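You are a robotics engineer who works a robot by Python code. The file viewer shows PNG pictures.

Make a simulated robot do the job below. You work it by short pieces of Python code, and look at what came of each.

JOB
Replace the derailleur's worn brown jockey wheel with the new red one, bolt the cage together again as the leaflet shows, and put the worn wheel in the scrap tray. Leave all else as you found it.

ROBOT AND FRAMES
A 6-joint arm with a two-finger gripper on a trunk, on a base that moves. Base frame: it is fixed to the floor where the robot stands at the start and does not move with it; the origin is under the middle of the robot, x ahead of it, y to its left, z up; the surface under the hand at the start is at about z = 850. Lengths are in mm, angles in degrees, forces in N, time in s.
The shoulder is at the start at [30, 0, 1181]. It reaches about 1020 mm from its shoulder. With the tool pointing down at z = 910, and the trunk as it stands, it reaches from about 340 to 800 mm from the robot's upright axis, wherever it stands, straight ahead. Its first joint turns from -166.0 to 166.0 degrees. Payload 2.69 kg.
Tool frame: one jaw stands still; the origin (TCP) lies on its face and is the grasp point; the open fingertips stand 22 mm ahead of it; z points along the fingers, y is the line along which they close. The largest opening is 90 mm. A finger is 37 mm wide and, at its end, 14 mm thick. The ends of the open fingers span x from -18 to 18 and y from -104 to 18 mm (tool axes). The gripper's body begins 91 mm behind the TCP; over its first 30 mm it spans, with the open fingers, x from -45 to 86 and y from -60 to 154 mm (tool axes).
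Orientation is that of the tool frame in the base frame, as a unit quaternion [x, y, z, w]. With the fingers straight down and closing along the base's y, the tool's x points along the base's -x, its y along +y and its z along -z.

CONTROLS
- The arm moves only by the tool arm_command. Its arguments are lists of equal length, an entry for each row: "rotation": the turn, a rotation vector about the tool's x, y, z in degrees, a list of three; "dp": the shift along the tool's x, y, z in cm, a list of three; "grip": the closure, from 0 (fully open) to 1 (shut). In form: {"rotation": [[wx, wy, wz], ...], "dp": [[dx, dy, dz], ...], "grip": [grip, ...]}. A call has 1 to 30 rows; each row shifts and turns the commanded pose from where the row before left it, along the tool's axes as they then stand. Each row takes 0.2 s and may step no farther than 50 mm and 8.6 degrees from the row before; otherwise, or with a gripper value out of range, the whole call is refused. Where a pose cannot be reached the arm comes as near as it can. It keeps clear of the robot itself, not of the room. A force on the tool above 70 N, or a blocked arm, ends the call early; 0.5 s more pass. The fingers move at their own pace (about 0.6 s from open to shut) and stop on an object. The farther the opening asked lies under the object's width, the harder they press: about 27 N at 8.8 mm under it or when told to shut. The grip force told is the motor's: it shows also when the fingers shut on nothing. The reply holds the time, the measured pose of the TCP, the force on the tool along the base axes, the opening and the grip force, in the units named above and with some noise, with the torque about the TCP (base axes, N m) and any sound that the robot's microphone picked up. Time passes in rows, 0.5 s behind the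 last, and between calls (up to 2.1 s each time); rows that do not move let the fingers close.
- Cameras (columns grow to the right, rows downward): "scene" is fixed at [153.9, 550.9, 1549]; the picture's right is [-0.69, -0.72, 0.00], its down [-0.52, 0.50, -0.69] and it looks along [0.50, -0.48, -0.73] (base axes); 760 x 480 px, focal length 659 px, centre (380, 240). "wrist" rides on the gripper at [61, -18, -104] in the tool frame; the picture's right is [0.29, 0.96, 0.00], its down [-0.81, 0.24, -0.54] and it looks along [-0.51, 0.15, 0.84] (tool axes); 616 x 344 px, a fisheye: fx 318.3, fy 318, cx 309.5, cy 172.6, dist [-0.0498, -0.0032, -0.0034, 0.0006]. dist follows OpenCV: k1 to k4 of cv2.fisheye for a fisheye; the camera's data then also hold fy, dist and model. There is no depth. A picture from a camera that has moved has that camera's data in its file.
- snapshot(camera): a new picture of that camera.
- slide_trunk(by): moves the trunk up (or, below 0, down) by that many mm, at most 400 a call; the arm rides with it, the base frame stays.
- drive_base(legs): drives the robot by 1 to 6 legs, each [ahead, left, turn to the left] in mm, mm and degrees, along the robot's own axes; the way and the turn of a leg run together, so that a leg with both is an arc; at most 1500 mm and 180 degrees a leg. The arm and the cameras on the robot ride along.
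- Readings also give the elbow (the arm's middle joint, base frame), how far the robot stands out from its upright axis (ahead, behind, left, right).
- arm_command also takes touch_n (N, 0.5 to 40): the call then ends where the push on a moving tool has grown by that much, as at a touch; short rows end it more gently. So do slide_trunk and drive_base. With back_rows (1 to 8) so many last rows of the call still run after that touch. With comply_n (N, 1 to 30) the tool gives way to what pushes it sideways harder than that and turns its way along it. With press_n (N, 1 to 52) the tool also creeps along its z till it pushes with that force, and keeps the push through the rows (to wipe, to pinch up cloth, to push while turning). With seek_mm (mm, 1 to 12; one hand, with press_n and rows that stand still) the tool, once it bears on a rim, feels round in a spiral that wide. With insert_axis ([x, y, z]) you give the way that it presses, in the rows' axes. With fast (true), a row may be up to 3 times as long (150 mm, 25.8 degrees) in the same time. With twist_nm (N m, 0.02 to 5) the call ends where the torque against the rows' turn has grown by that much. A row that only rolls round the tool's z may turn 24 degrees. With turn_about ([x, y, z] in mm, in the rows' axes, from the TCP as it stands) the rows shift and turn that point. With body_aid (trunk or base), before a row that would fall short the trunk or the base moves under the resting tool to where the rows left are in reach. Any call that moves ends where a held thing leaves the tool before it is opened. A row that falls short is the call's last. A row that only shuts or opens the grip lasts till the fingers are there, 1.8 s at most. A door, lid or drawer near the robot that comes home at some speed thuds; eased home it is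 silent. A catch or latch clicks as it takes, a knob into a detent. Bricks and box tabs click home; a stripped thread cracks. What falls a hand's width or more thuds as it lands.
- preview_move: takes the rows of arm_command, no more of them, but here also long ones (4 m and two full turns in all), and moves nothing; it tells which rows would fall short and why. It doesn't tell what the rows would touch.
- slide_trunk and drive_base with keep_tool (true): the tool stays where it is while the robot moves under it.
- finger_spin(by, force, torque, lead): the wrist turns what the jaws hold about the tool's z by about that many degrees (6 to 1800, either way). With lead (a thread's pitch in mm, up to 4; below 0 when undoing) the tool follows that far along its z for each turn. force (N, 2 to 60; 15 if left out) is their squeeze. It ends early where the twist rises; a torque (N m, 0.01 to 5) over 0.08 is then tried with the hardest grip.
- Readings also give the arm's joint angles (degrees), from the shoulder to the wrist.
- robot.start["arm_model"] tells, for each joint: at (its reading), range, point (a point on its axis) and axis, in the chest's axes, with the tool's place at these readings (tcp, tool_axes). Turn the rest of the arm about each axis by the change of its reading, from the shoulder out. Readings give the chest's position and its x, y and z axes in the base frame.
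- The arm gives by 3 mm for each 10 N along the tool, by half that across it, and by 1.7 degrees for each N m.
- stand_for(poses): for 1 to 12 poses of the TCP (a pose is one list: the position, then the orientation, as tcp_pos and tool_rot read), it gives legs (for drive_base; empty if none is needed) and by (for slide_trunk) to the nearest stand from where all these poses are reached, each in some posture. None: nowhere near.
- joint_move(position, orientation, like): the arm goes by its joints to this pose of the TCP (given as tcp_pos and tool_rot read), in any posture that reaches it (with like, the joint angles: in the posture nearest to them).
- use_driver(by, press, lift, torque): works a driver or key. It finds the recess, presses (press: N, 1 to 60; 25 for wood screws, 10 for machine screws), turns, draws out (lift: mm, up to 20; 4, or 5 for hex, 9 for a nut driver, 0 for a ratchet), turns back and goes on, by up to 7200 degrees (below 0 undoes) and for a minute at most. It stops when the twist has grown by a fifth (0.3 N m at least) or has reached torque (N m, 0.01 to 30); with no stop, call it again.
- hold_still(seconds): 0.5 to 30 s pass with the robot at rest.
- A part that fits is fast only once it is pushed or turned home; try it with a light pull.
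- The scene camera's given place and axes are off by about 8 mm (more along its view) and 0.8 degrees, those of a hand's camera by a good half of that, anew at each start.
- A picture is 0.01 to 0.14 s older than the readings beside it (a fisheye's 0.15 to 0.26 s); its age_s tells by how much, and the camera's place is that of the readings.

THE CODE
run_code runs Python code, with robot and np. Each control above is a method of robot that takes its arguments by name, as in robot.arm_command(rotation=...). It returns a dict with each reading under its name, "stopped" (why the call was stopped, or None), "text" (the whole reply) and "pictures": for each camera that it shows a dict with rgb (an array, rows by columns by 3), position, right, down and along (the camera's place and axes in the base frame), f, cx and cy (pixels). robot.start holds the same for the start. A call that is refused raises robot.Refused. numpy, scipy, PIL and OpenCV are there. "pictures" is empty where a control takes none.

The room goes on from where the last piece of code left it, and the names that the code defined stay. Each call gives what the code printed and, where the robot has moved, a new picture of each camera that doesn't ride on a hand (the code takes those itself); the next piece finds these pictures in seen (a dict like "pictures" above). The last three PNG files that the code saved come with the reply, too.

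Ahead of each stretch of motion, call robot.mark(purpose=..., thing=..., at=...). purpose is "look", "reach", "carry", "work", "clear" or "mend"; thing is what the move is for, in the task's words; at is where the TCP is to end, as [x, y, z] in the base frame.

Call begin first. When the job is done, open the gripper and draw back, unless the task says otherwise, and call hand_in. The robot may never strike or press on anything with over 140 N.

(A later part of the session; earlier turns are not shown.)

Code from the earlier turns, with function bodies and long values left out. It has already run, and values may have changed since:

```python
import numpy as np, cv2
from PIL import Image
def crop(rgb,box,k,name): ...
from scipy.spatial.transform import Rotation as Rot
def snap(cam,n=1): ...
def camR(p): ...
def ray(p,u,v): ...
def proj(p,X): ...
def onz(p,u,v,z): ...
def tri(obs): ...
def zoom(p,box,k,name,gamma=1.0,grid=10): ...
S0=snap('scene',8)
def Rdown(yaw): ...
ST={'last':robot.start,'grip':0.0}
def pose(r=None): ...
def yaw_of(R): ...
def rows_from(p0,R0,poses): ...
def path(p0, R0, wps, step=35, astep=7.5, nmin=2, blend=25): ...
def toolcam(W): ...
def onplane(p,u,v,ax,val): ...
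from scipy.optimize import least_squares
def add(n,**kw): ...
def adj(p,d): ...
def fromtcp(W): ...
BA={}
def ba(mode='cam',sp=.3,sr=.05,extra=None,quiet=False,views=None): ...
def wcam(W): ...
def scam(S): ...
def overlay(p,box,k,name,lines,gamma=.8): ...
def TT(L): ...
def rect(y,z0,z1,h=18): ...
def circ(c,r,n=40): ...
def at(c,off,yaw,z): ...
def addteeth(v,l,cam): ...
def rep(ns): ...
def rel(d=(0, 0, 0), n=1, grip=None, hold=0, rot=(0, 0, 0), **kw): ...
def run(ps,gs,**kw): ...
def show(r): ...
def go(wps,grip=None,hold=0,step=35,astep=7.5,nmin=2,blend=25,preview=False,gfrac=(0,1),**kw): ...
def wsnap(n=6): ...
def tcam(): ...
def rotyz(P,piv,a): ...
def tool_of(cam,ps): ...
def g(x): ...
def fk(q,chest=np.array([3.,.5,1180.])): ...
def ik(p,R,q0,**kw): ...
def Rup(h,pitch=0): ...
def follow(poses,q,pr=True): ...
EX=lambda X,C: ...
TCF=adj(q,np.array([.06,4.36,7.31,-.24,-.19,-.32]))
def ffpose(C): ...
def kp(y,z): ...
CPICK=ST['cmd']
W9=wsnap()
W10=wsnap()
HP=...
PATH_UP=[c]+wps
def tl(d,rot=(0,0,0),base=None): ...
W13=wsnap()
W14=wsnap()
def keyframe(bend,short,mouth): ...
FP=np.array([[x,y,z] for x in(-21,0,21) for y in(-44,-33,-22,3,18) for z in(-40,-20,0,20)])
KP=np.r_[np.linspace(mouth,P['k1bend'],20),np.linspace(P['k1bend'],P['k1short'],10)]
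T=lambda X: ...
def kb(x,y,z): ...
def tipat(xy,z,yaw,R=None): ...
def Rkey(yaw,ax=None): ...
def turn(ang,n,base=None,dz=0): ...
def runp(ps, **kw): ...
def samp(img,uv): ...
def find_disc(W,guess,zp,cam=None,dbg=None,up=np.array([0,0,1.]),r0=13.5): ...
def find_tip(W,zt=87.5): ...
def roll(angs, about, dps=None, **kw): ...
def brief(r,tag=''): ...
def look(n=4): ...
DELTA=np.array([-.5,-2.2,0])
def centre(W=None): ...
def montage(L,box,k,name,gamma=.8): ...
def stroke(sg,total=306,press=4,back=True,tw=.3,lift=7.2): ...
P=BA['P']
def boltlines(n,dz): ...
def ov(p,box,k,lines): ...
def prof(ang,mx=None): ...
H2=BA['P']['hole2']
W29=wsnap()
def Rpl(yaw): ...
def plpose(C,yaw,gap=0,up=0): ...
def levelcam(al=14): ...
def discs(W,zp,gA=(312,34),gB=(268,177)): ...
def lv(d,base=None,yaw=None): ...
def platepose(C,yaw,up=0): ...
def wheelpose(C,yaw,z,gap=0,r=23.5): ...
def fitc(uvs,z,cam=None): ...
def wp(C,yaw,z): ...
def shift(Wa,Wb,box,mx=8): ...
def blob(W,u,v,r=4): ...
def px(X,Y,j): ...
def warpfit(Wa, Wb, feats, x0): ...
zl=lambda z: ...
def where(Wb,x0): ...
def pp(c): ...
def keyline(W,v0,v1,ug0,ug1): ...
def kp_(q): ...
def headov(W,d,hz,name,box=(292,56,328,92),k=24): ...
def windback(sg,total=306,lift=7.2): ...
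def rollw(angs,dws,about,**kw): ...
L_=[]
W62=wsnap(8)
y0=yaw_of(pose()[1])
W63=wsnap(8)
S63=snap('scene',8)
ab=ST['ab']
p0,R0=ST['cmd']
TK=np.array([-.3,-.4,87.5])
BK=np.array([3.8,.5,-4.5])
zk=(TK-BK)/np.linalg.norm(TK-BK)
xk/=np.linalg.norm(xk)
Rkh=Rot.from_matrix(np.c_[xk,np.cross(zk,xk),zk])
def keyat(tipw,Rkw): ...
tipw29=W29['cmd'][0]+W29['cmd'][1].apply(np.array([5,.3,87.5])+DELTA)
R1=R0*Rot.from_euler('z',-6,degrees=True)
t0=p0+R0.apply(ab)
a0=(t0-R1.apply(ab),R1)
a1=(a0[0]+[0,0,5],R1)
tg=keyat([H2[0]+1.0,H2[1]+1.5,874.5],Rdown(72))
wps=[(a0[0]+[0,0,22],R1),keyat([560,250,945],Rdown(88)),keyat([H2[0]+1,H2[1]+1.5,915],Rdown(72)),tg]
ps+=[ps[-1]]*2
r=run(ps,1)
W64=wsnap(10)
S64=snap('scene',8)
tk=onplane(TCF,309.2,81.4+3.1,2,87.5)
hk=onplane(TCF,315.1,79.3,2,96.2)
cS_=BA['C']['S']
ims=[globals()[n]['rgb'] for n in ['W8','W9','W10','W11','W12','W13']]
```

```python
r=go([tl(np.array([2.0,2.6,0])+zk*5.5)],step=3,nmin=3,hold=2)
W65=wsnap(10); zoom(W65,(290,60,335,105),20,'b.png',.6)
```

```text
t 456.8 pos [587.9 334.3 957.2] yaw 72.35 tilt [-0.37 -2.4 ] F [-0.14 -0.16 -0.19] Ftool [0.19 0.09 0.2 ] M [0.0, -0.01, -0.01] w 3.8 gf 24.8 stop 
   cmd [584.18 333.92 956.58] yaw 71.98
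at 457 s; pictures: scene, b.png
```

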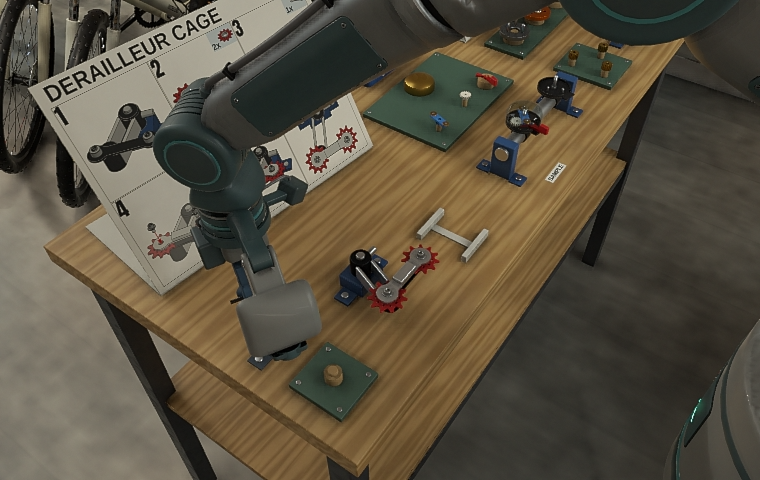

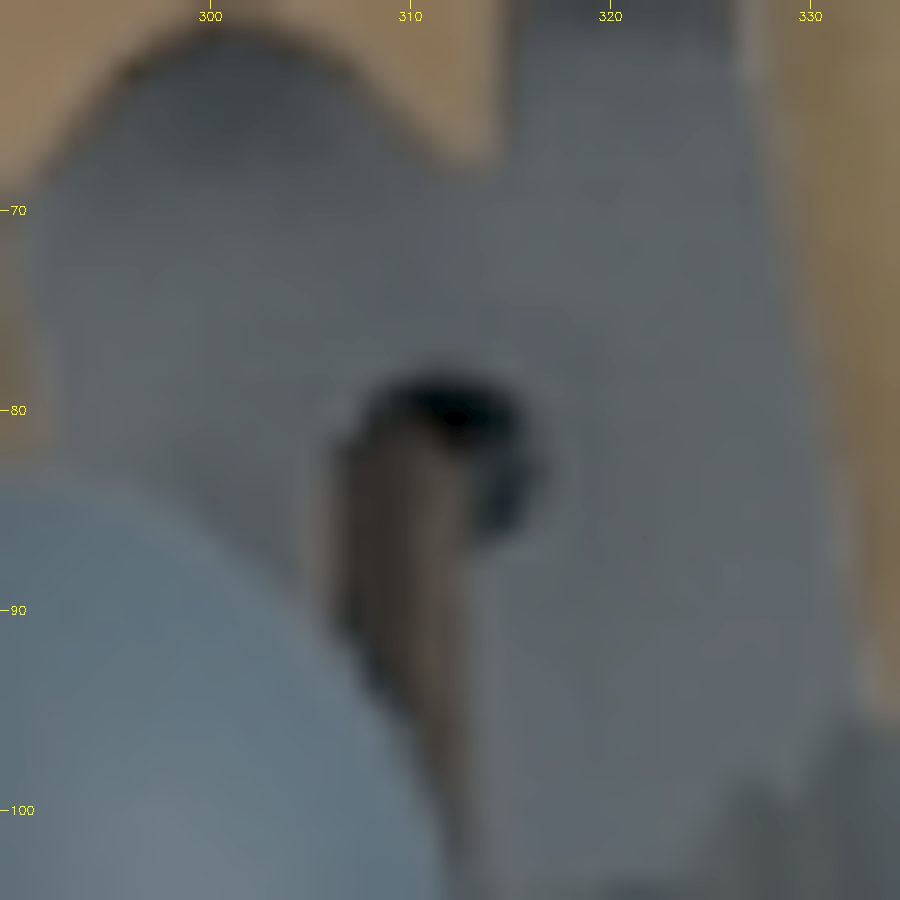

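```python
hk=onplane(TCF,311.8,82.4,2,91.6); o=hk-(tk+zk*(91.6-87.5)); o[2]=0; print(hk,o)
a1=tl(o+zk*1.5); a2=tl(o+zk*18)
ps=[tl(o*.6+zk*.5),a1]+[tl(o+zk*x) for x in (3,4.5,6,8.5,11,13.5,15.5,17,18.5)]
r=run(ps,1,touch_n=3)
W66=wsnap(10); zoom(W66,(290,60,335,105),20,'b.png',.6)
```

```text
[ 0.14  1.94 91.6 ] [0.81 1.52 0.  ]
t 459.4 pos [585.1 334.5 940.3] yaw 72.35 tilt [-0.49 -2.63] F [ 0.  -0.6 -0.4] Ftool [ 0.55 -0.18  0.43] M [-0.02, -0.02, 0.01] w 3.8 gf 24.8 stop stopped in row 10: the force on the tool changed by as much as was ask
   cmd [582.48 333.62 940.31] yaw 71.98
at 459 s; pictures: scene, b.png
```

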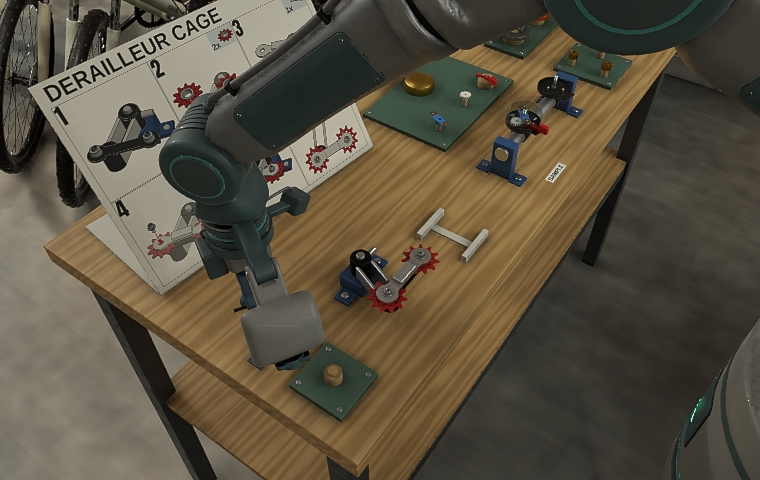

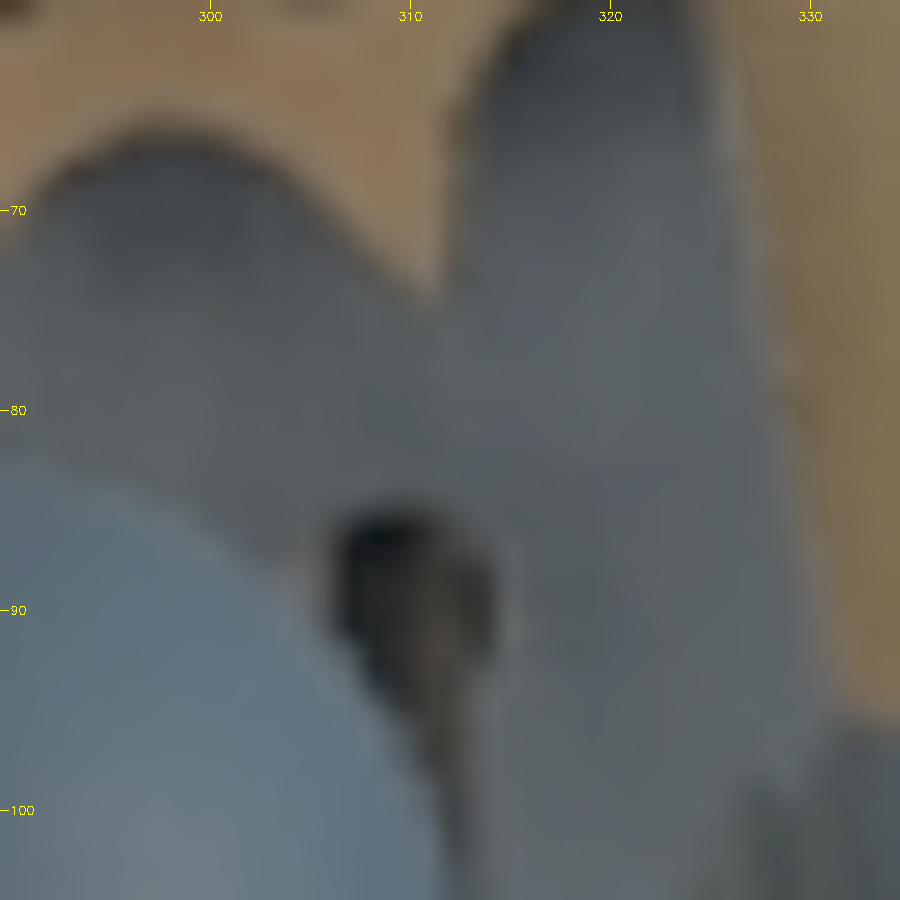

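```python
def fingerpts(w):
    o=[]
    for x in (-18,0,18):
        for z in (22,10,0,-20,-40,-65,-90):
            e=max(0,-z-10)*.45
            for y in (2,18+e*.3,-w+2,-w-22-e): o.append([x,y,z])
    return np.array(o,float)
def leanR(hd,a): return Rot.from_rotvec(np.radians(a)*np.array([-np.sin(np.radians(hd)),np.cos(np.radians(hd)),0]))
Lr=leanR(55,8.3); pvk=np.array([587,330,859.4])
KP2=np.array([[0,0,z] for z in np.linspace(6,85.7,20)]+[[s*np.cos(np.radians(72)),s*np.sin(np.radians(72)),85.7] for s in np.linspace(0,35,10)]); KP2=pvk+Lr.apply(KP2)
p0,R0=ST['cmd']; pv_=p0+R0.apply(TK+DELTA)+[0,0,6.2]; L1=leanR(55,6.3)
CL=(pv_+L1.apply(p0-pv_)+[0,0,.3],L1*R0); print(pp(CL))
Rh=Lr*Rup(-45); G=pvk+Lr.apply([0,0,51.8]); CG=(G-Rh.apply([0,.8,7]),Rh); print(pp(CG),Rh.apply([0,0,1]))
rel=tl([0,4,0],base=CL); up=tl([0,4,-38],base=CL)
rv=(up[1].inv()*Rh).as_rotvec(); top=KP2[19]; wps=[up]
for s in np.linspace(0,1,9)[1:]:
    R_=up[1]*Rot.from_rotvec(rv*s); u=np.clip((s-.35)/.65,0,1); B_=top+(G-top)*(u*u*(3-2*u)); dd=42+16*np.sin(np.pi*min(s*1.15,1)*.78)
    wps.append((B_-R_.apply([0,-6,dd]),R_))
pre=tl([0,7,-34],base=CG); wps.append(pre)
ps=path(rel[0],rel[1],wps,step=22,astep=7.5,blend=15); print(len(ps))
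F_=fingerpts(22)
for p_,R_ in ps:
    X=p_+R_.apply(F_); Hh=p_+R_.apply(HP[:16]); over=(Hh[:,1]<366+(Hh[:,0]-388)*.174+10)
    print(p_.round(0),'key',np.linalg.norm(X[:,None]-KP2[None],axis=2).min().round(1),'low',X[:,2].min().round(0),Hh[over,2].min().round(0) if over.any() else None)
Hh=CG[0]+Rh.apply(HP[:16]); print(Hh.round(0))
rot,dp=rows_from(*ST['cmd'],[CL,rel]+ps); print(robot.preview_move(rotation=rot,dp=dp,grip=[1]*len(dp))['text'])
```

```text
(array([587.58, 340.91, 939.85]), np.float64(71.82), array([-4.91, -7.38]))
(array([586.89, 341.62, 910.37]), np.float64(134.9), array([ 40.57, -40.43])) [ 0.71 -0.71  0.03]
18
[584. 343. 948.] key 9.9 low 921.0 1028.0
[586. 345. 965.] key 9.9 low 939.0 1046.0
[588. 349. 980.] key 16.9 low 954.0 1060.0
[589. 355. 987.] key 22.5 low 960.0 1063.0
[588. 360. 989.] key 24.1 low 961.0 1080.0
[585. 365. 989.] key 23.7 low 960.0 1076.0
[582. 370. 988.] key 22.1 low 957.0 1071.0
[579. 375. 985.] key 20.3 low 955.0 1104.0
[575. 378. 979.] key 16.6 low 949.0 1098.0
[571. 381. 971.] key 14.2 low 942.0 1089.0
[567. 382. 962.] key 15.5 low 933.0 1077.0
[563. 381. 951.] key 13.3 low 924.0 1009.0
[560. 380. 940.] key 12.4 low 915.0 996.0
[557. 376. 930.] key 8.8 low 908.0 916.0
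[555. 373. 921.] key 10.9 low 898.0 905.0
[552. 371. 914.] key 17.4 low 891.0 893.0
[553. 366. 910.] key 20.0 low 879.0 888.0
[558. 361. 911.] key 17.5 low 879.0 888.0
[[561. 442. 855.]
 [533. 470. 854.]
 [491. 373. 869.]
 [463. 400. 868.]
 [572. 458. 985.]
 [544. 485. 984.]
 [502. 388. 999.]
 [474. 416. 998.]
 [449. 332. 888.]
 [401. 381. 886.]
 [412. 294. 895.]
 [363. 343. 894.]
 [455. 340. 957.]
 [406. 389. 955.]
 [417. 302. 965.]
 [369. 351. 963.]]
every row is in reach
at 459 s; pictures: scene
```

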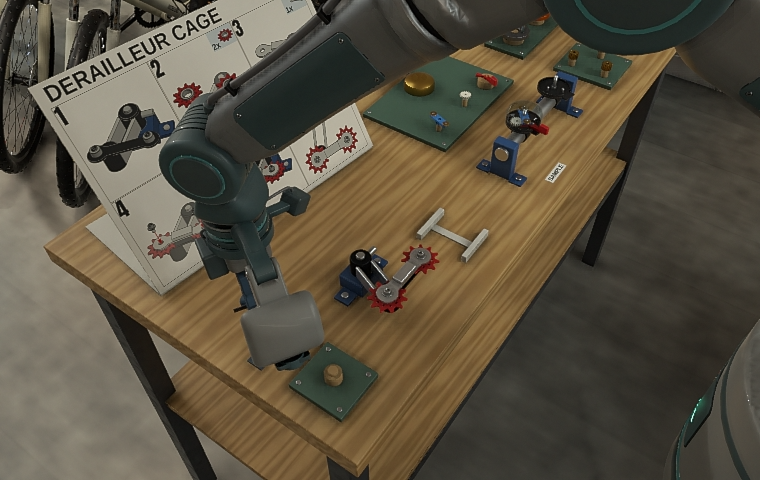

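```python
wps=[up]
for s in np.linspace(0,1,9)[1:-1]:
    R_=up[1]*Rot.from_rotvec(rv*s); u=np.clip((s-.35)/.65,0,1); B_=top+(G-top)*(u*u*(3-2*u)); dd=44+20*np.sin(np.pi*min(s*1.1,1)*.8)
    wps.append((B_-R_.apply([0,-6,dd]),R_))
pre=tl([1,7,-36],base=CG); wps.append(pre)
ps=path(rel[0],rel[1],wps,step=22,astep=7.5,blend=15)
print(min(np.linalg.norm((p_+R_.apply(F_))[:,None]-KP2[None],axis=2).min() for p_,R_ in ps[3:]))
r=go([CL],nmin=3,astep=3,hold=0)
robot.mark(purpose='clear',thing='hex key (standing in the holder)',at=up[0].tolist())
r=run([CL,CL,tl([0,3,-1],base=CL)],[.9,.76,.76])
robot.mark(purpose='reach',thing='hex key (side grip)',at=CG[0].tolist())
r=run(ps+[ps[-1]],.76)
W67=wsnap(8); S67=snap('scene',8)
Image.fromarray(np.concatenate([W67['rgb'],W14['rgb']],0)).resize((1232,1376),Image.BICUBIC).save('b.png'); zoom(S67,(200,280,330,400),8,'a.png')
```

```text
12.738160415258875
t 460.7 pos [591.2 341.  941.6] yaw 71.86 tilt [-4.   -7.71] F [-0.8  0.2 -0.9] Ftool [-0.08  0.8   0.92] M [0.05, 0.0, -0.01] w 3.8 gf 24.6 stop 
   cmd [587.58 340.91 939.85] yaw 71.82
t 462.0 pos [587.4 345.4 942.4] yaw 71.86 tilt [-4.1  -7.77] F [-0.9 -0.2 -0.1] Ftool [0.45 0.79 0.19] M [0.04, 0.0, 0.02] w 22.0 gf 0.0 stop 
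   cmd [584.82 341.98 940.96] yaw 71.82
t 465.9 pos [559.6 362.8 911.5] yaw 135.42 tilt [ 41.02 -39.92] F [ 0.3 -0.7 -0.8] Ftool [-0.86  0.18  0.67] M [-0.02, -0.04, -0.01] w 22.0 gf 0.2 stop 
   cmd [556.57 362.25 911.45] yaw 134.90
at 466 s; pictures: scene, b.png, a.png
```

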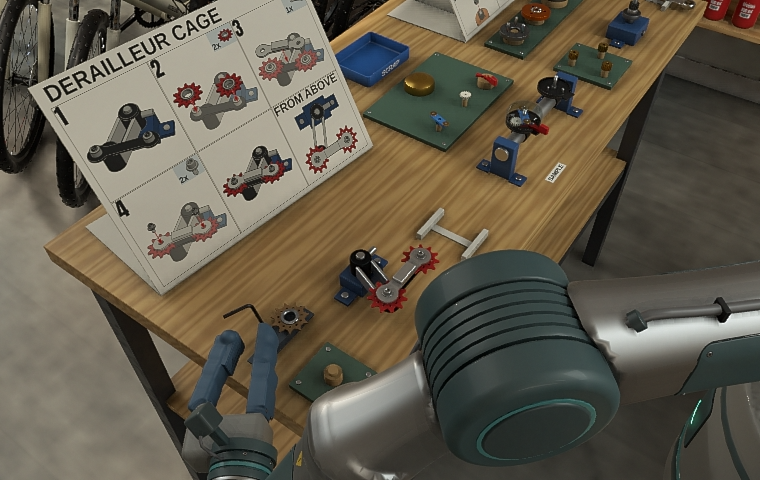

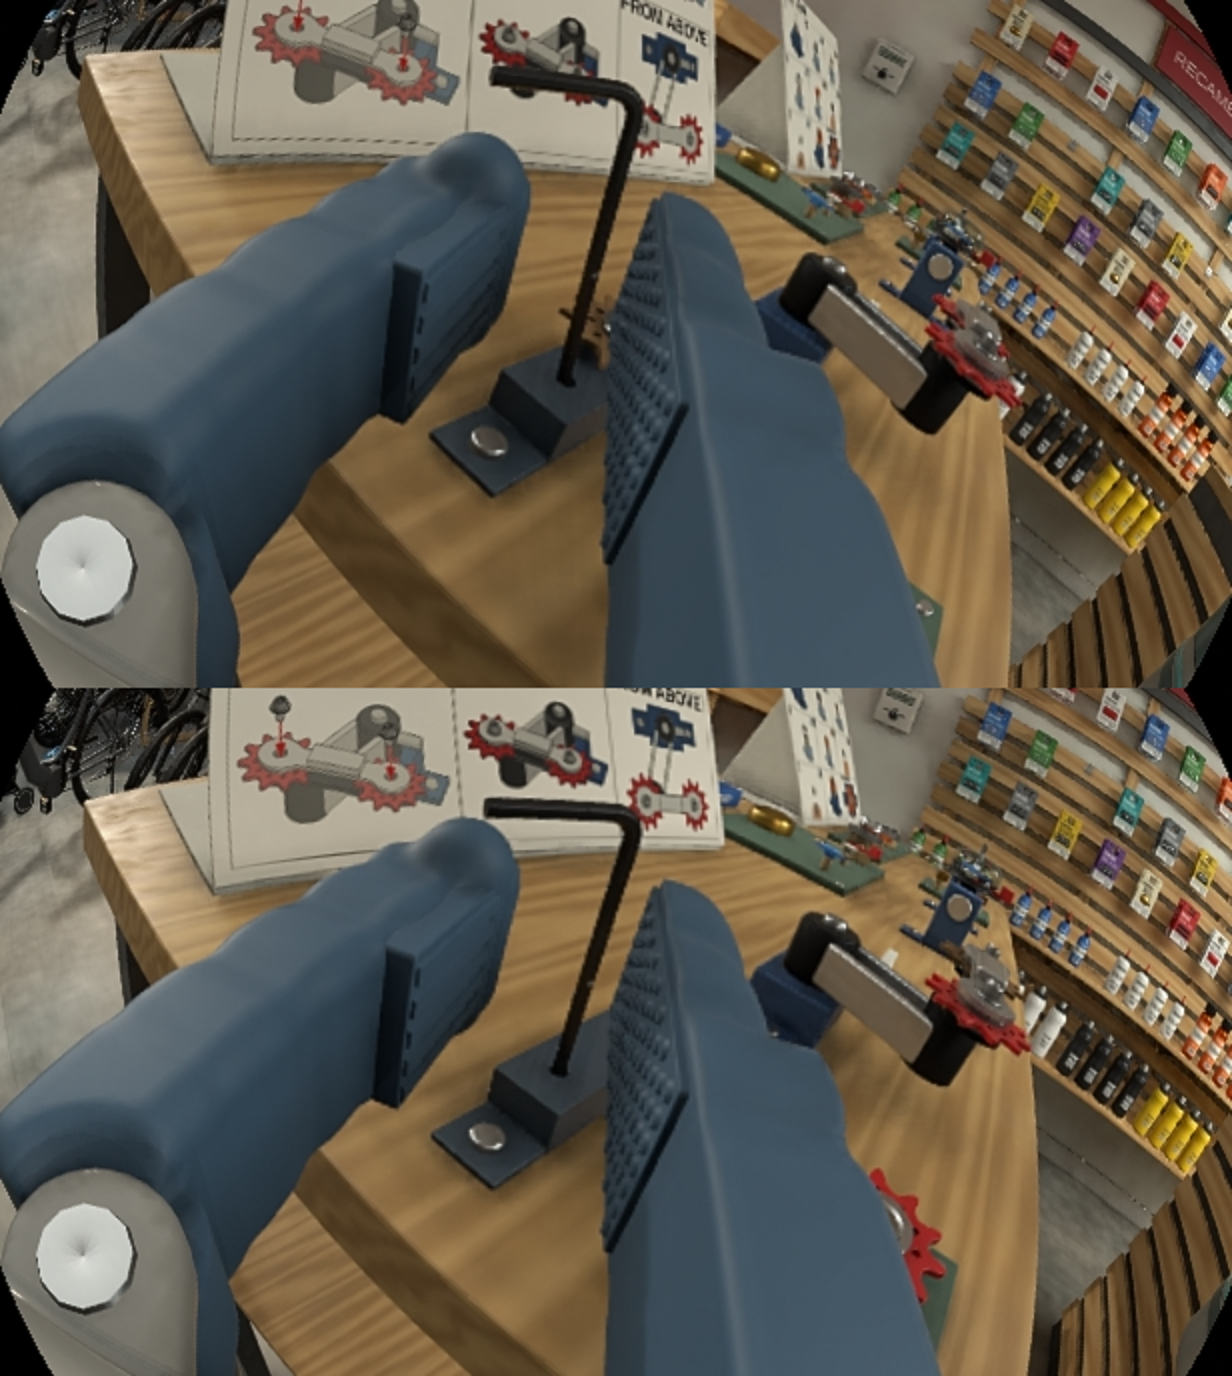

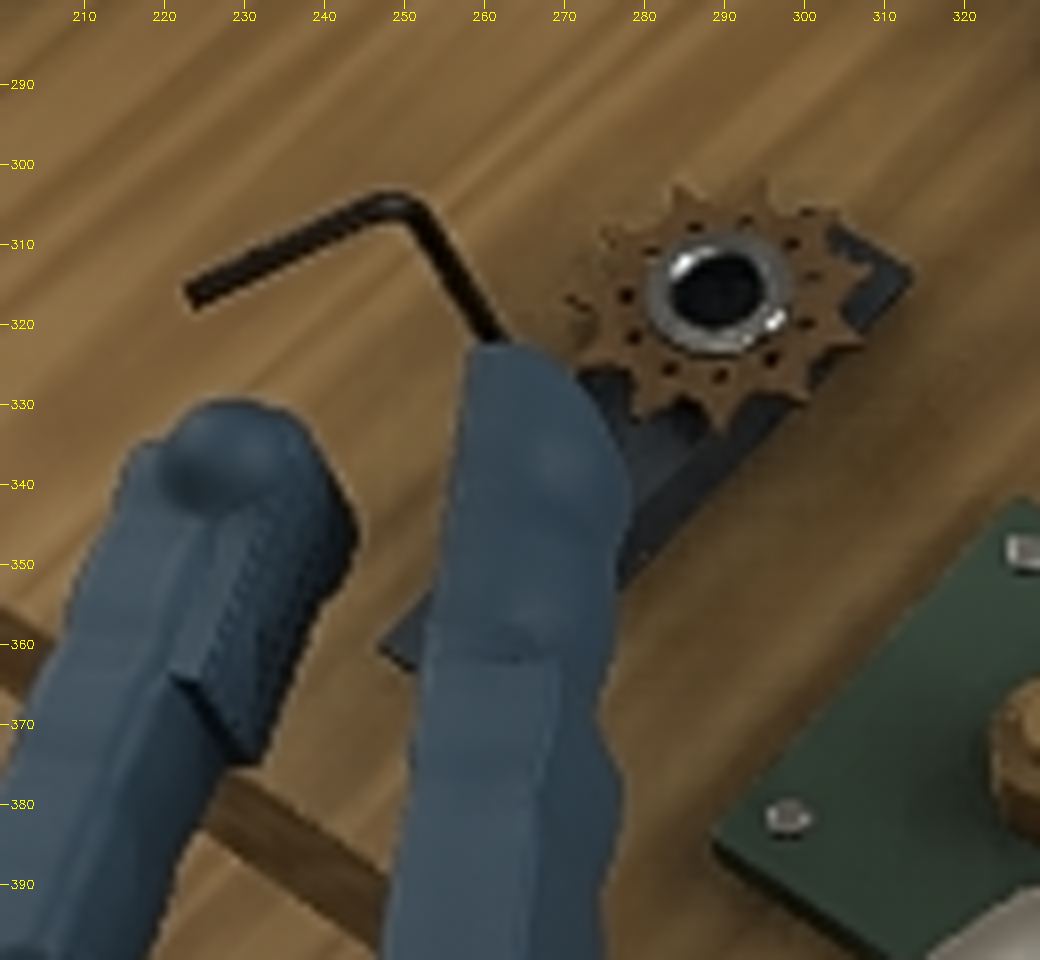

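```python
zoom(W67,(205,20,335,255),5,'b.png',.8)
zoom(W13,(225,20,355,255),5,'a.png',.8)
print(TCF['position'],TCF['right'],TCF['down'],TCF['along'])
```

```text
[  53.74  -15.24 -100.17] [0.29 0.96 0.  ] [-0.8   0.25 -0.54] [-0.52  0.15  0.84]
at 466 s; pictures: b.png, a.png
```

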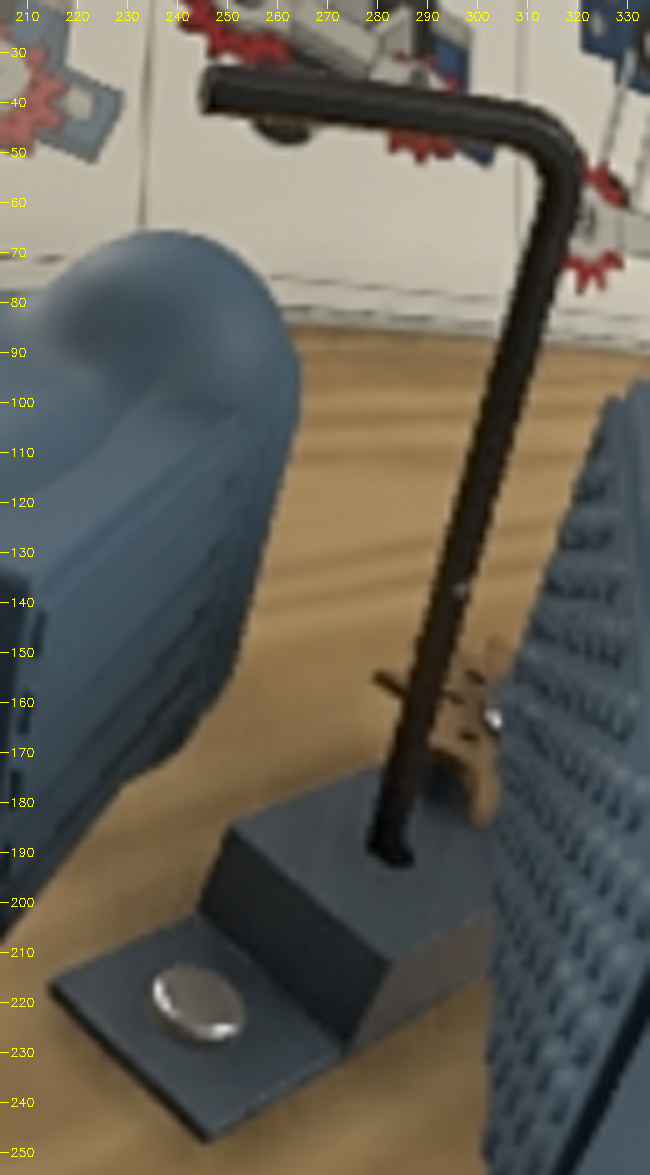

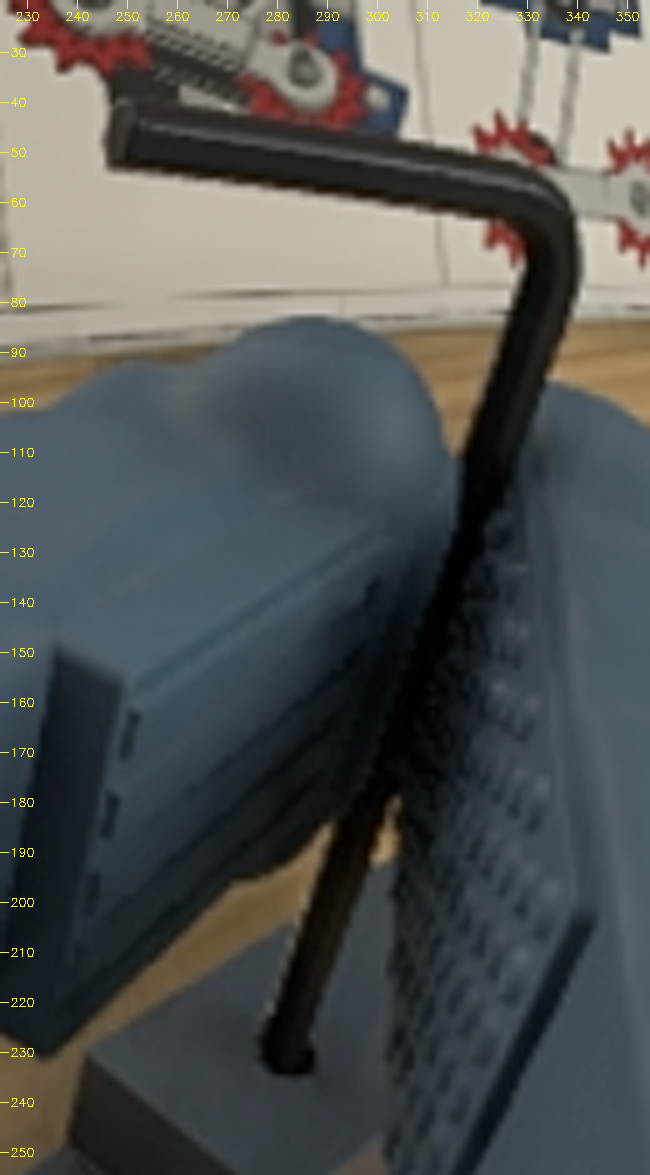

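```python
def camat(p,R):
    q=dict(TCF); q['position']=p+R.apply(TCF['position'])
    for k in ('right','down','along'): q[k]=R.apply(TCF[k])
    return q
def handfit(W,obs,wr=3):
    p_,R_=W['pose']
    def f(x):
        c=camat(p_+x[:3],Rot.from_rotvec(np.radians(x[3:]))*R_); return np.r_[np.concatenate([proj(c,np.array(X))-uv for X,uv in obs]),x[3:]*wr,x[:3]*.1]
    o=least_squares(f,np.zeros(6)); print(o.x.round(2),o.fun[:-6].round(1)); return p_+o.x[:3],Rot.from_rotvec(np.radians(o.x[3:]))*R_
obs=[(P['hole2'],(282.5,189.7)),(P['hbolt2'],(244,219.5)),(P['hb1'],(250.3,184.8)),(P['hb2'],(282,212)),(P['hf1'],(214.5,217.5)),(P['hf2'],(246.5,248.5))]
ph_,Rh_=handfit(W67,obs); cw=camat(ph_,Rh_)
kb_,e1=tri([(cw,319.2,46.2),(cS_,249.8,303.6)]); ks_,e2=tri([(cw,245.3,37.5),(cS_,223.3,316.5)]); print(kb_,e1,ks_,e2,np.linalg.norm(kb_-ks_),np.linalg.norm(kb_-P['hole2']))
T=lambda X:Rh_.inv().apply(X-ph_)
print('bend',T(kb_),'short',T(ks_),'mouth',T(P['hole2']))
for uv in ((316,60),(304,100),(291,150),(282.7,186)): print(uv,onplane(TCF,*uv,2,43))
print('W13 (old grip)')
for uv,z_ in (((339.5,59),7),((323,110),7),((292,200),7),((282,229),7),((248,46),-10)): print(uv,onplane(TCF,*uv,2,z_))
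```

```text
[ 1.4   1.86 -0.07  0.14 -0.1  -0.21] [ 0.5  0.7 -0.1  0.4  0.1  0.6  0.9  0.7 -0.7 -1.1 -0.7 -1.2]
[593.8 344.6 944.3] [array([0.4, 0.4]), array([-0.2, -0.1])] [604.9 375.4 937.6] [array([0.5, 0.3]), array([-0.2, -0. ])] 33.41766000186124 80.31731637288706
bend [32.   -4.45 38.92] short [ 29.92 -34.75  24.99] mouth [-48.16   0.18  40.66]
(316, 60) [24.72 -3.8  43.  ]
(304, 100) [ 4.19 -3.35 43.  ]
(291, 150) [-23.84  -2.01  43.  ]
(282.7, 186) [-46.97  -0.49  43.  ]
W13 (old grip)
(339.5, 59) [34.82  0.83  7.  ]
(323, 110) [14.95  1.3   7.  ]
(292, 200) [-27.55   1.38   7.  ]
(282, 229) [-45.29   1.36   7.  ]
(248, 46) [ 34.33 -28.   -10.  ]
at 466 s; pictures: none, as the robot has not moved
```

```python
Rr=Rot.from_rotvec(np.radians([0,1,-1.5])); kq=np.array([0,-2.9,39.5])
c0=ST['cmd']
def side(q): return (c0[0]+c0[1].apply(kq-Rr.apply(q)),c0[1]*Rr)
r=go([side([1,-3.5,20]),side([1,-2.2,7])],step=11,blend=6,hold=2)
W68=wsnap(8); S68=snap('scene',8)
zoom(W68,(225,20,355,255),5,'b.png',.8); zoom(S68,(200,280,330,400),8,'a.png')
```

```text
t 467.4 pos [583.  341.9 911.2] yaw 135.05 tilt [ 40.85 -40.04] F [ 0.84 -0.26  0.  ] Ftool [ 0.02 -0.4   0.78] M [0.02, -0.02, -0.01] w 22.0 gf 0.1 stop 
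   cmd [579.99 339.65 911.12] yaw 134.84
at 467 s; pictures: scene, b.png, a.png
```

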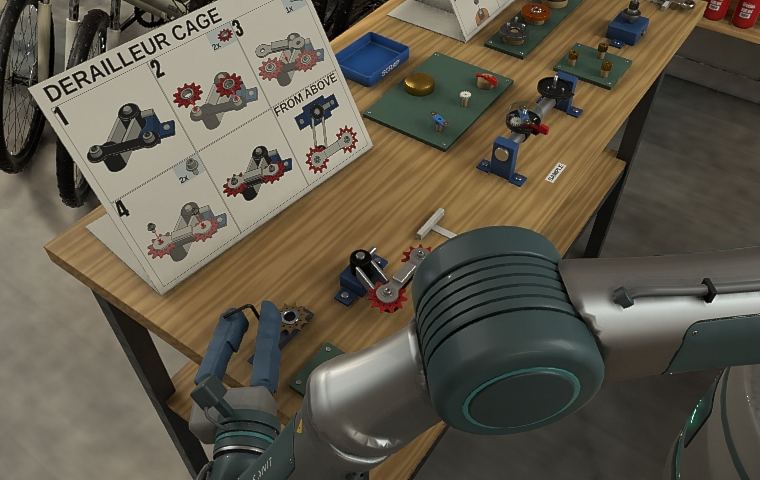

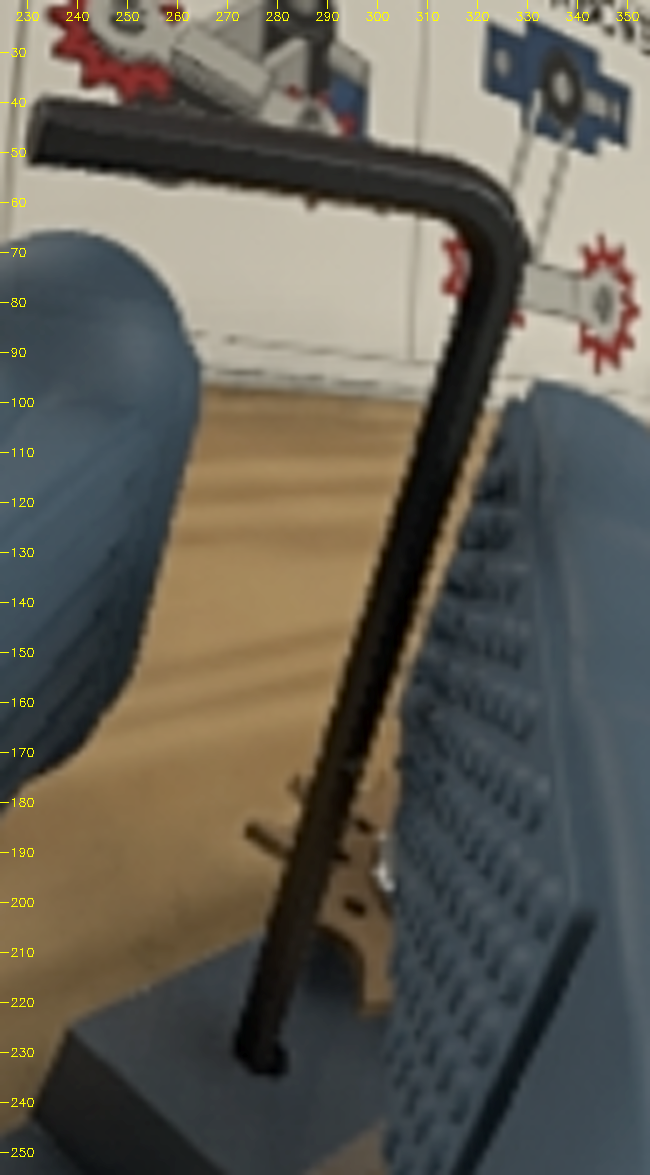

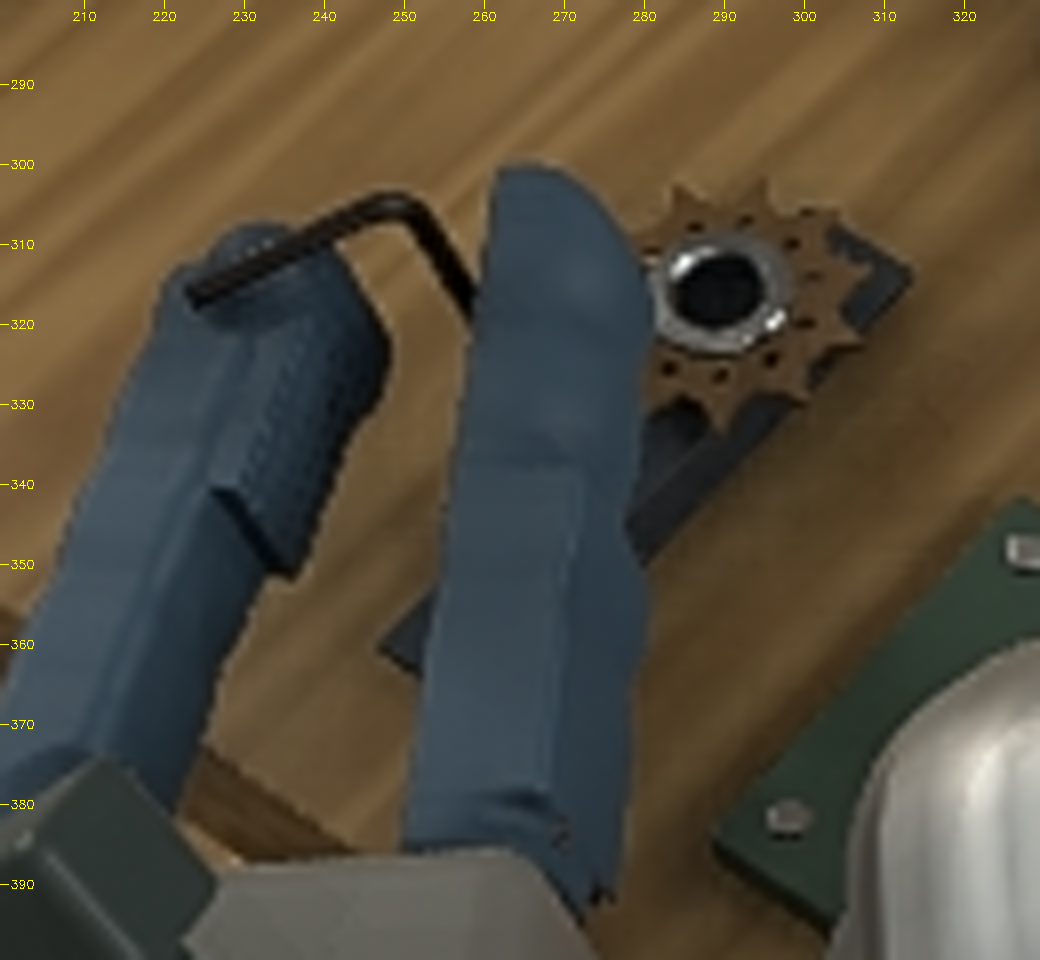

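```python
a0=tl([0,-1,0]); a1=tl([0,-2.0,0])
r=run([a0,a1,a1,a1,a1],[.8,.86,1,1,1])
W69=wsnap(8)
montage([W69,W13],(225,20,355,255),5,'b.png')
```

```text
t 469.0 pos [585.  342.7 911.9] yaw 135.11 tilt [ 40.91 -39.97] F [0.24 0.14 2.17] Ftool [2.18 0.08 0.2 ] M [-0.02, -0.04, 0.01] w 4.4 gf 24.9 stop 
   cmd [581.38 341.04 910.78] yaw 134.84
at 469 s; pictures: scene, b.png
```

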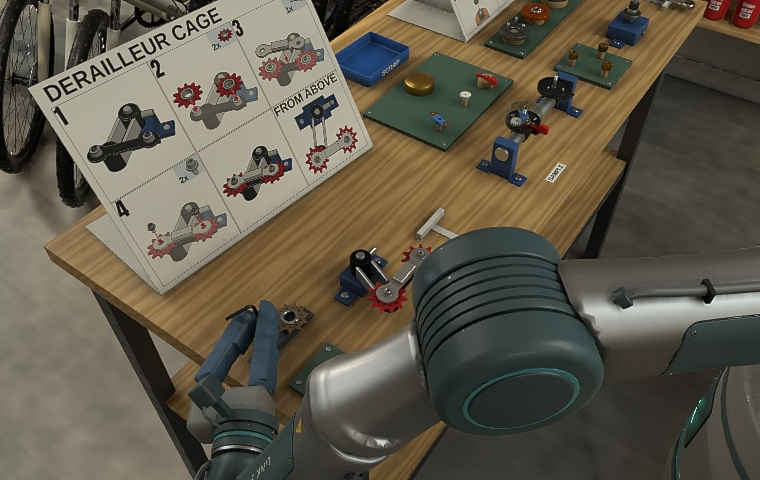

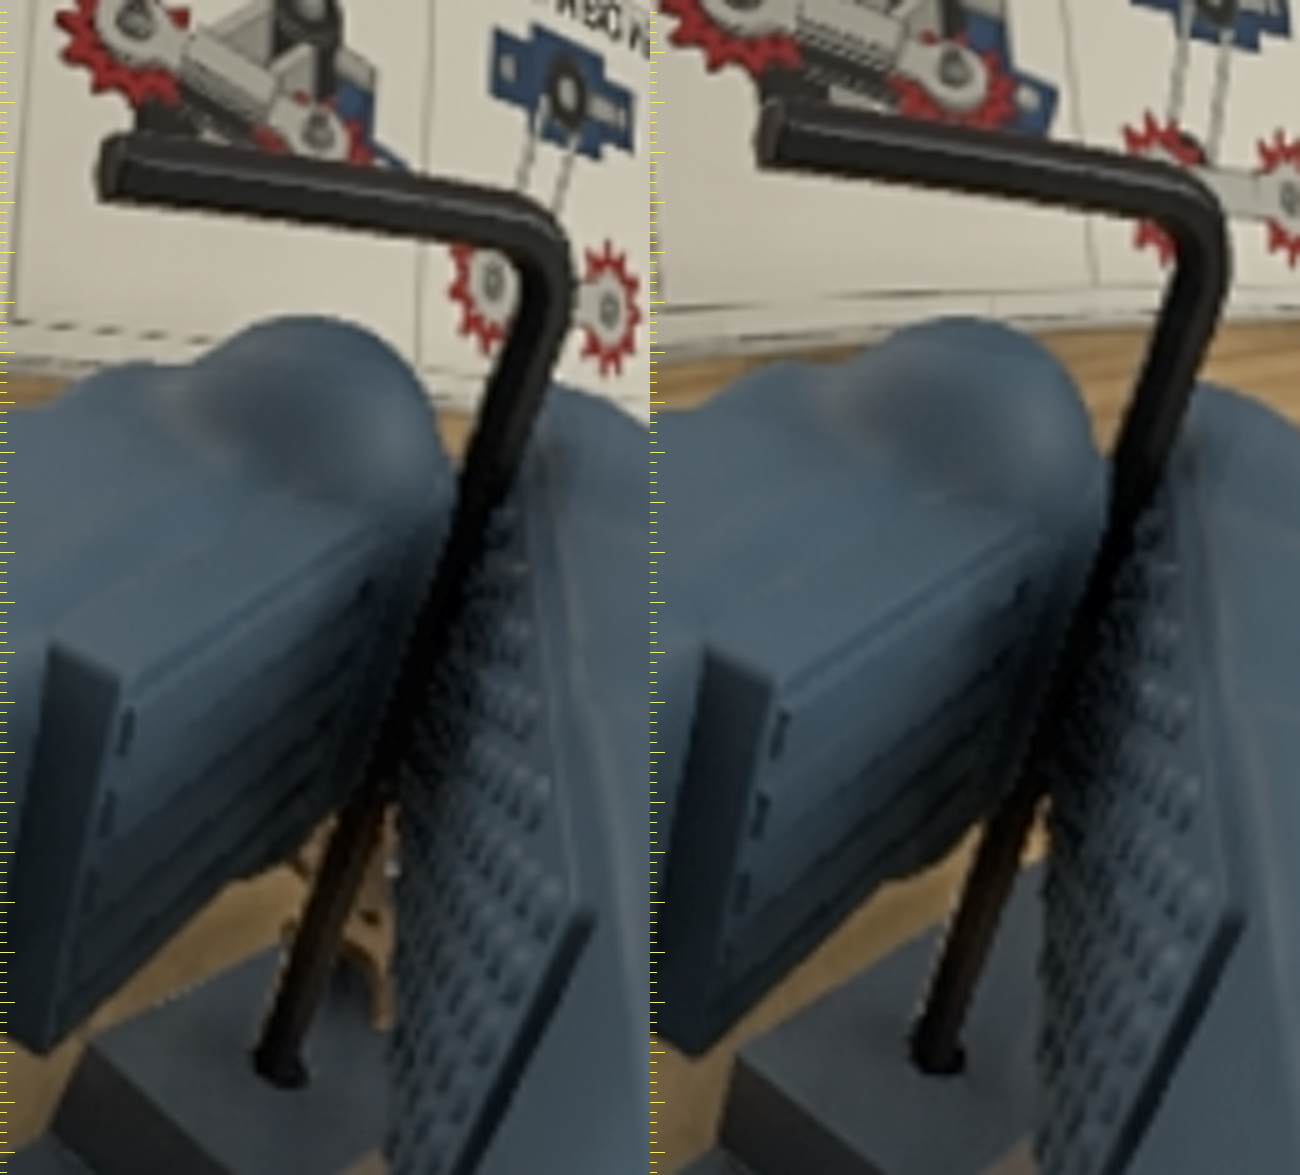

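```python
a1=tl([24,0,0]); a2=(np.array([586,340,970.]),Rup(-45))
hv=(CPICK[0]+CPICK[1].apply([2,0,0])+[-1,-1.5,17],CPICK[1])
wps=[a1,a2]+PATH_UP[7:0:-1]+[(hv[0]+[0,0,62],hv[1]),hv]
ps=path(*ST['cmd'],wps,step=30,astep=7.4,blend=22); print(len(ps))
for p_,R_ in ps:
    X=p_+R_.apply(np.r_[fingerpts(4),HP[:16],[[-60,1,7],[33,-28,-10]]]); i=np.argmin(X[:,2]); print(p_.round(0),X[i].round(0))
print(go(wps,preview=True,step=30,astep=7.4,blend=22))
```

```text
22
[582. 343. 921.] [528. 469. 862.]
[584. 343. 944.] [584. 331. 885.]
[586. 338. 969.] [590. 332. 909.]
[590. 315. 978.] [587. 308. 918.]
[594. 290. 986.] [584. 282. 927.]
[598. 266. 991.] [580. 258. 934.]
[599. 244. 992.] [574. 236. 938.]
[601. 220. 993.] [569. 214. 942.]
[600. 199. 992.] [561. 193. 946.]
[597. 177. 992.] [554. 173. 950.]
[594. 157. 991.] [598. 156. 952.]
[590. 137. 989.] [589. 138. 951.]
[585. 118. 988.] [579. 121. 950.]
[579. 101. 985.] [570. 106. 948.]
[574.  83. 983.] [561.  92. 948.]
[568.  67. 981.] [552.  78. 947.]
[564.  51. 978.] [546.  64. 947.]
[561.  34. 971.] [577.  53. 941.]
[561.  17. 951.] [575.  39. 923.]
[561.  14. 922.] [539.  31. 894.]
[561.  14. 899.] [539.  31. 871.]
[561.  14. 888.] [539.  31. 860.]
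every row is in reach
at 469 s; pictures: scene
```

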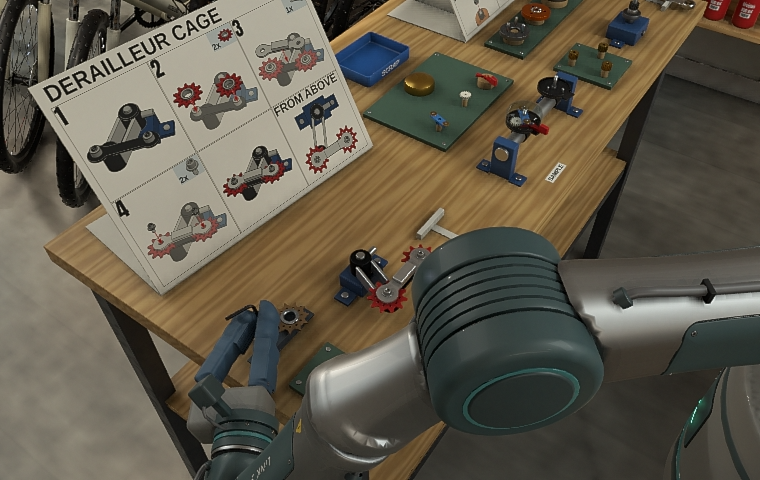

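```python
b0=tl([3,0,0]); b1=tl([9,0,0])
ps=[b0,b1]+path(*b1,wps,step=30,astep=7.4,blend=22); ps+=[ps[-1]]*2
robot.mark(purpose='carry',thing='hex key back to its rest',at=(hv[0]-[0,0,16]).tolist())
r=run(ps,1)
W70=wsnap(8); S70=snap('scene',8)
montage([W70,W9,W10],(180,0,400,270),3,'b.png'); montage([S70,S0],(405,190,505,280),9,'a.png')
```

```text
t 474.5 pos [566.1  15.1 890.4] yaw -169.25 tilt [  3.6  -13.81] F [ 0.27 -0.05 -0.28] Ftool [0.25 0.03 0.3 ] M [0.0, -0.01, -0.03] w 4.4 gf 25.0 stop 
   cmd [560.68  14.31 888.02] yaw -169.30
at 475 s; pictures: scene, b.png, a.png
```

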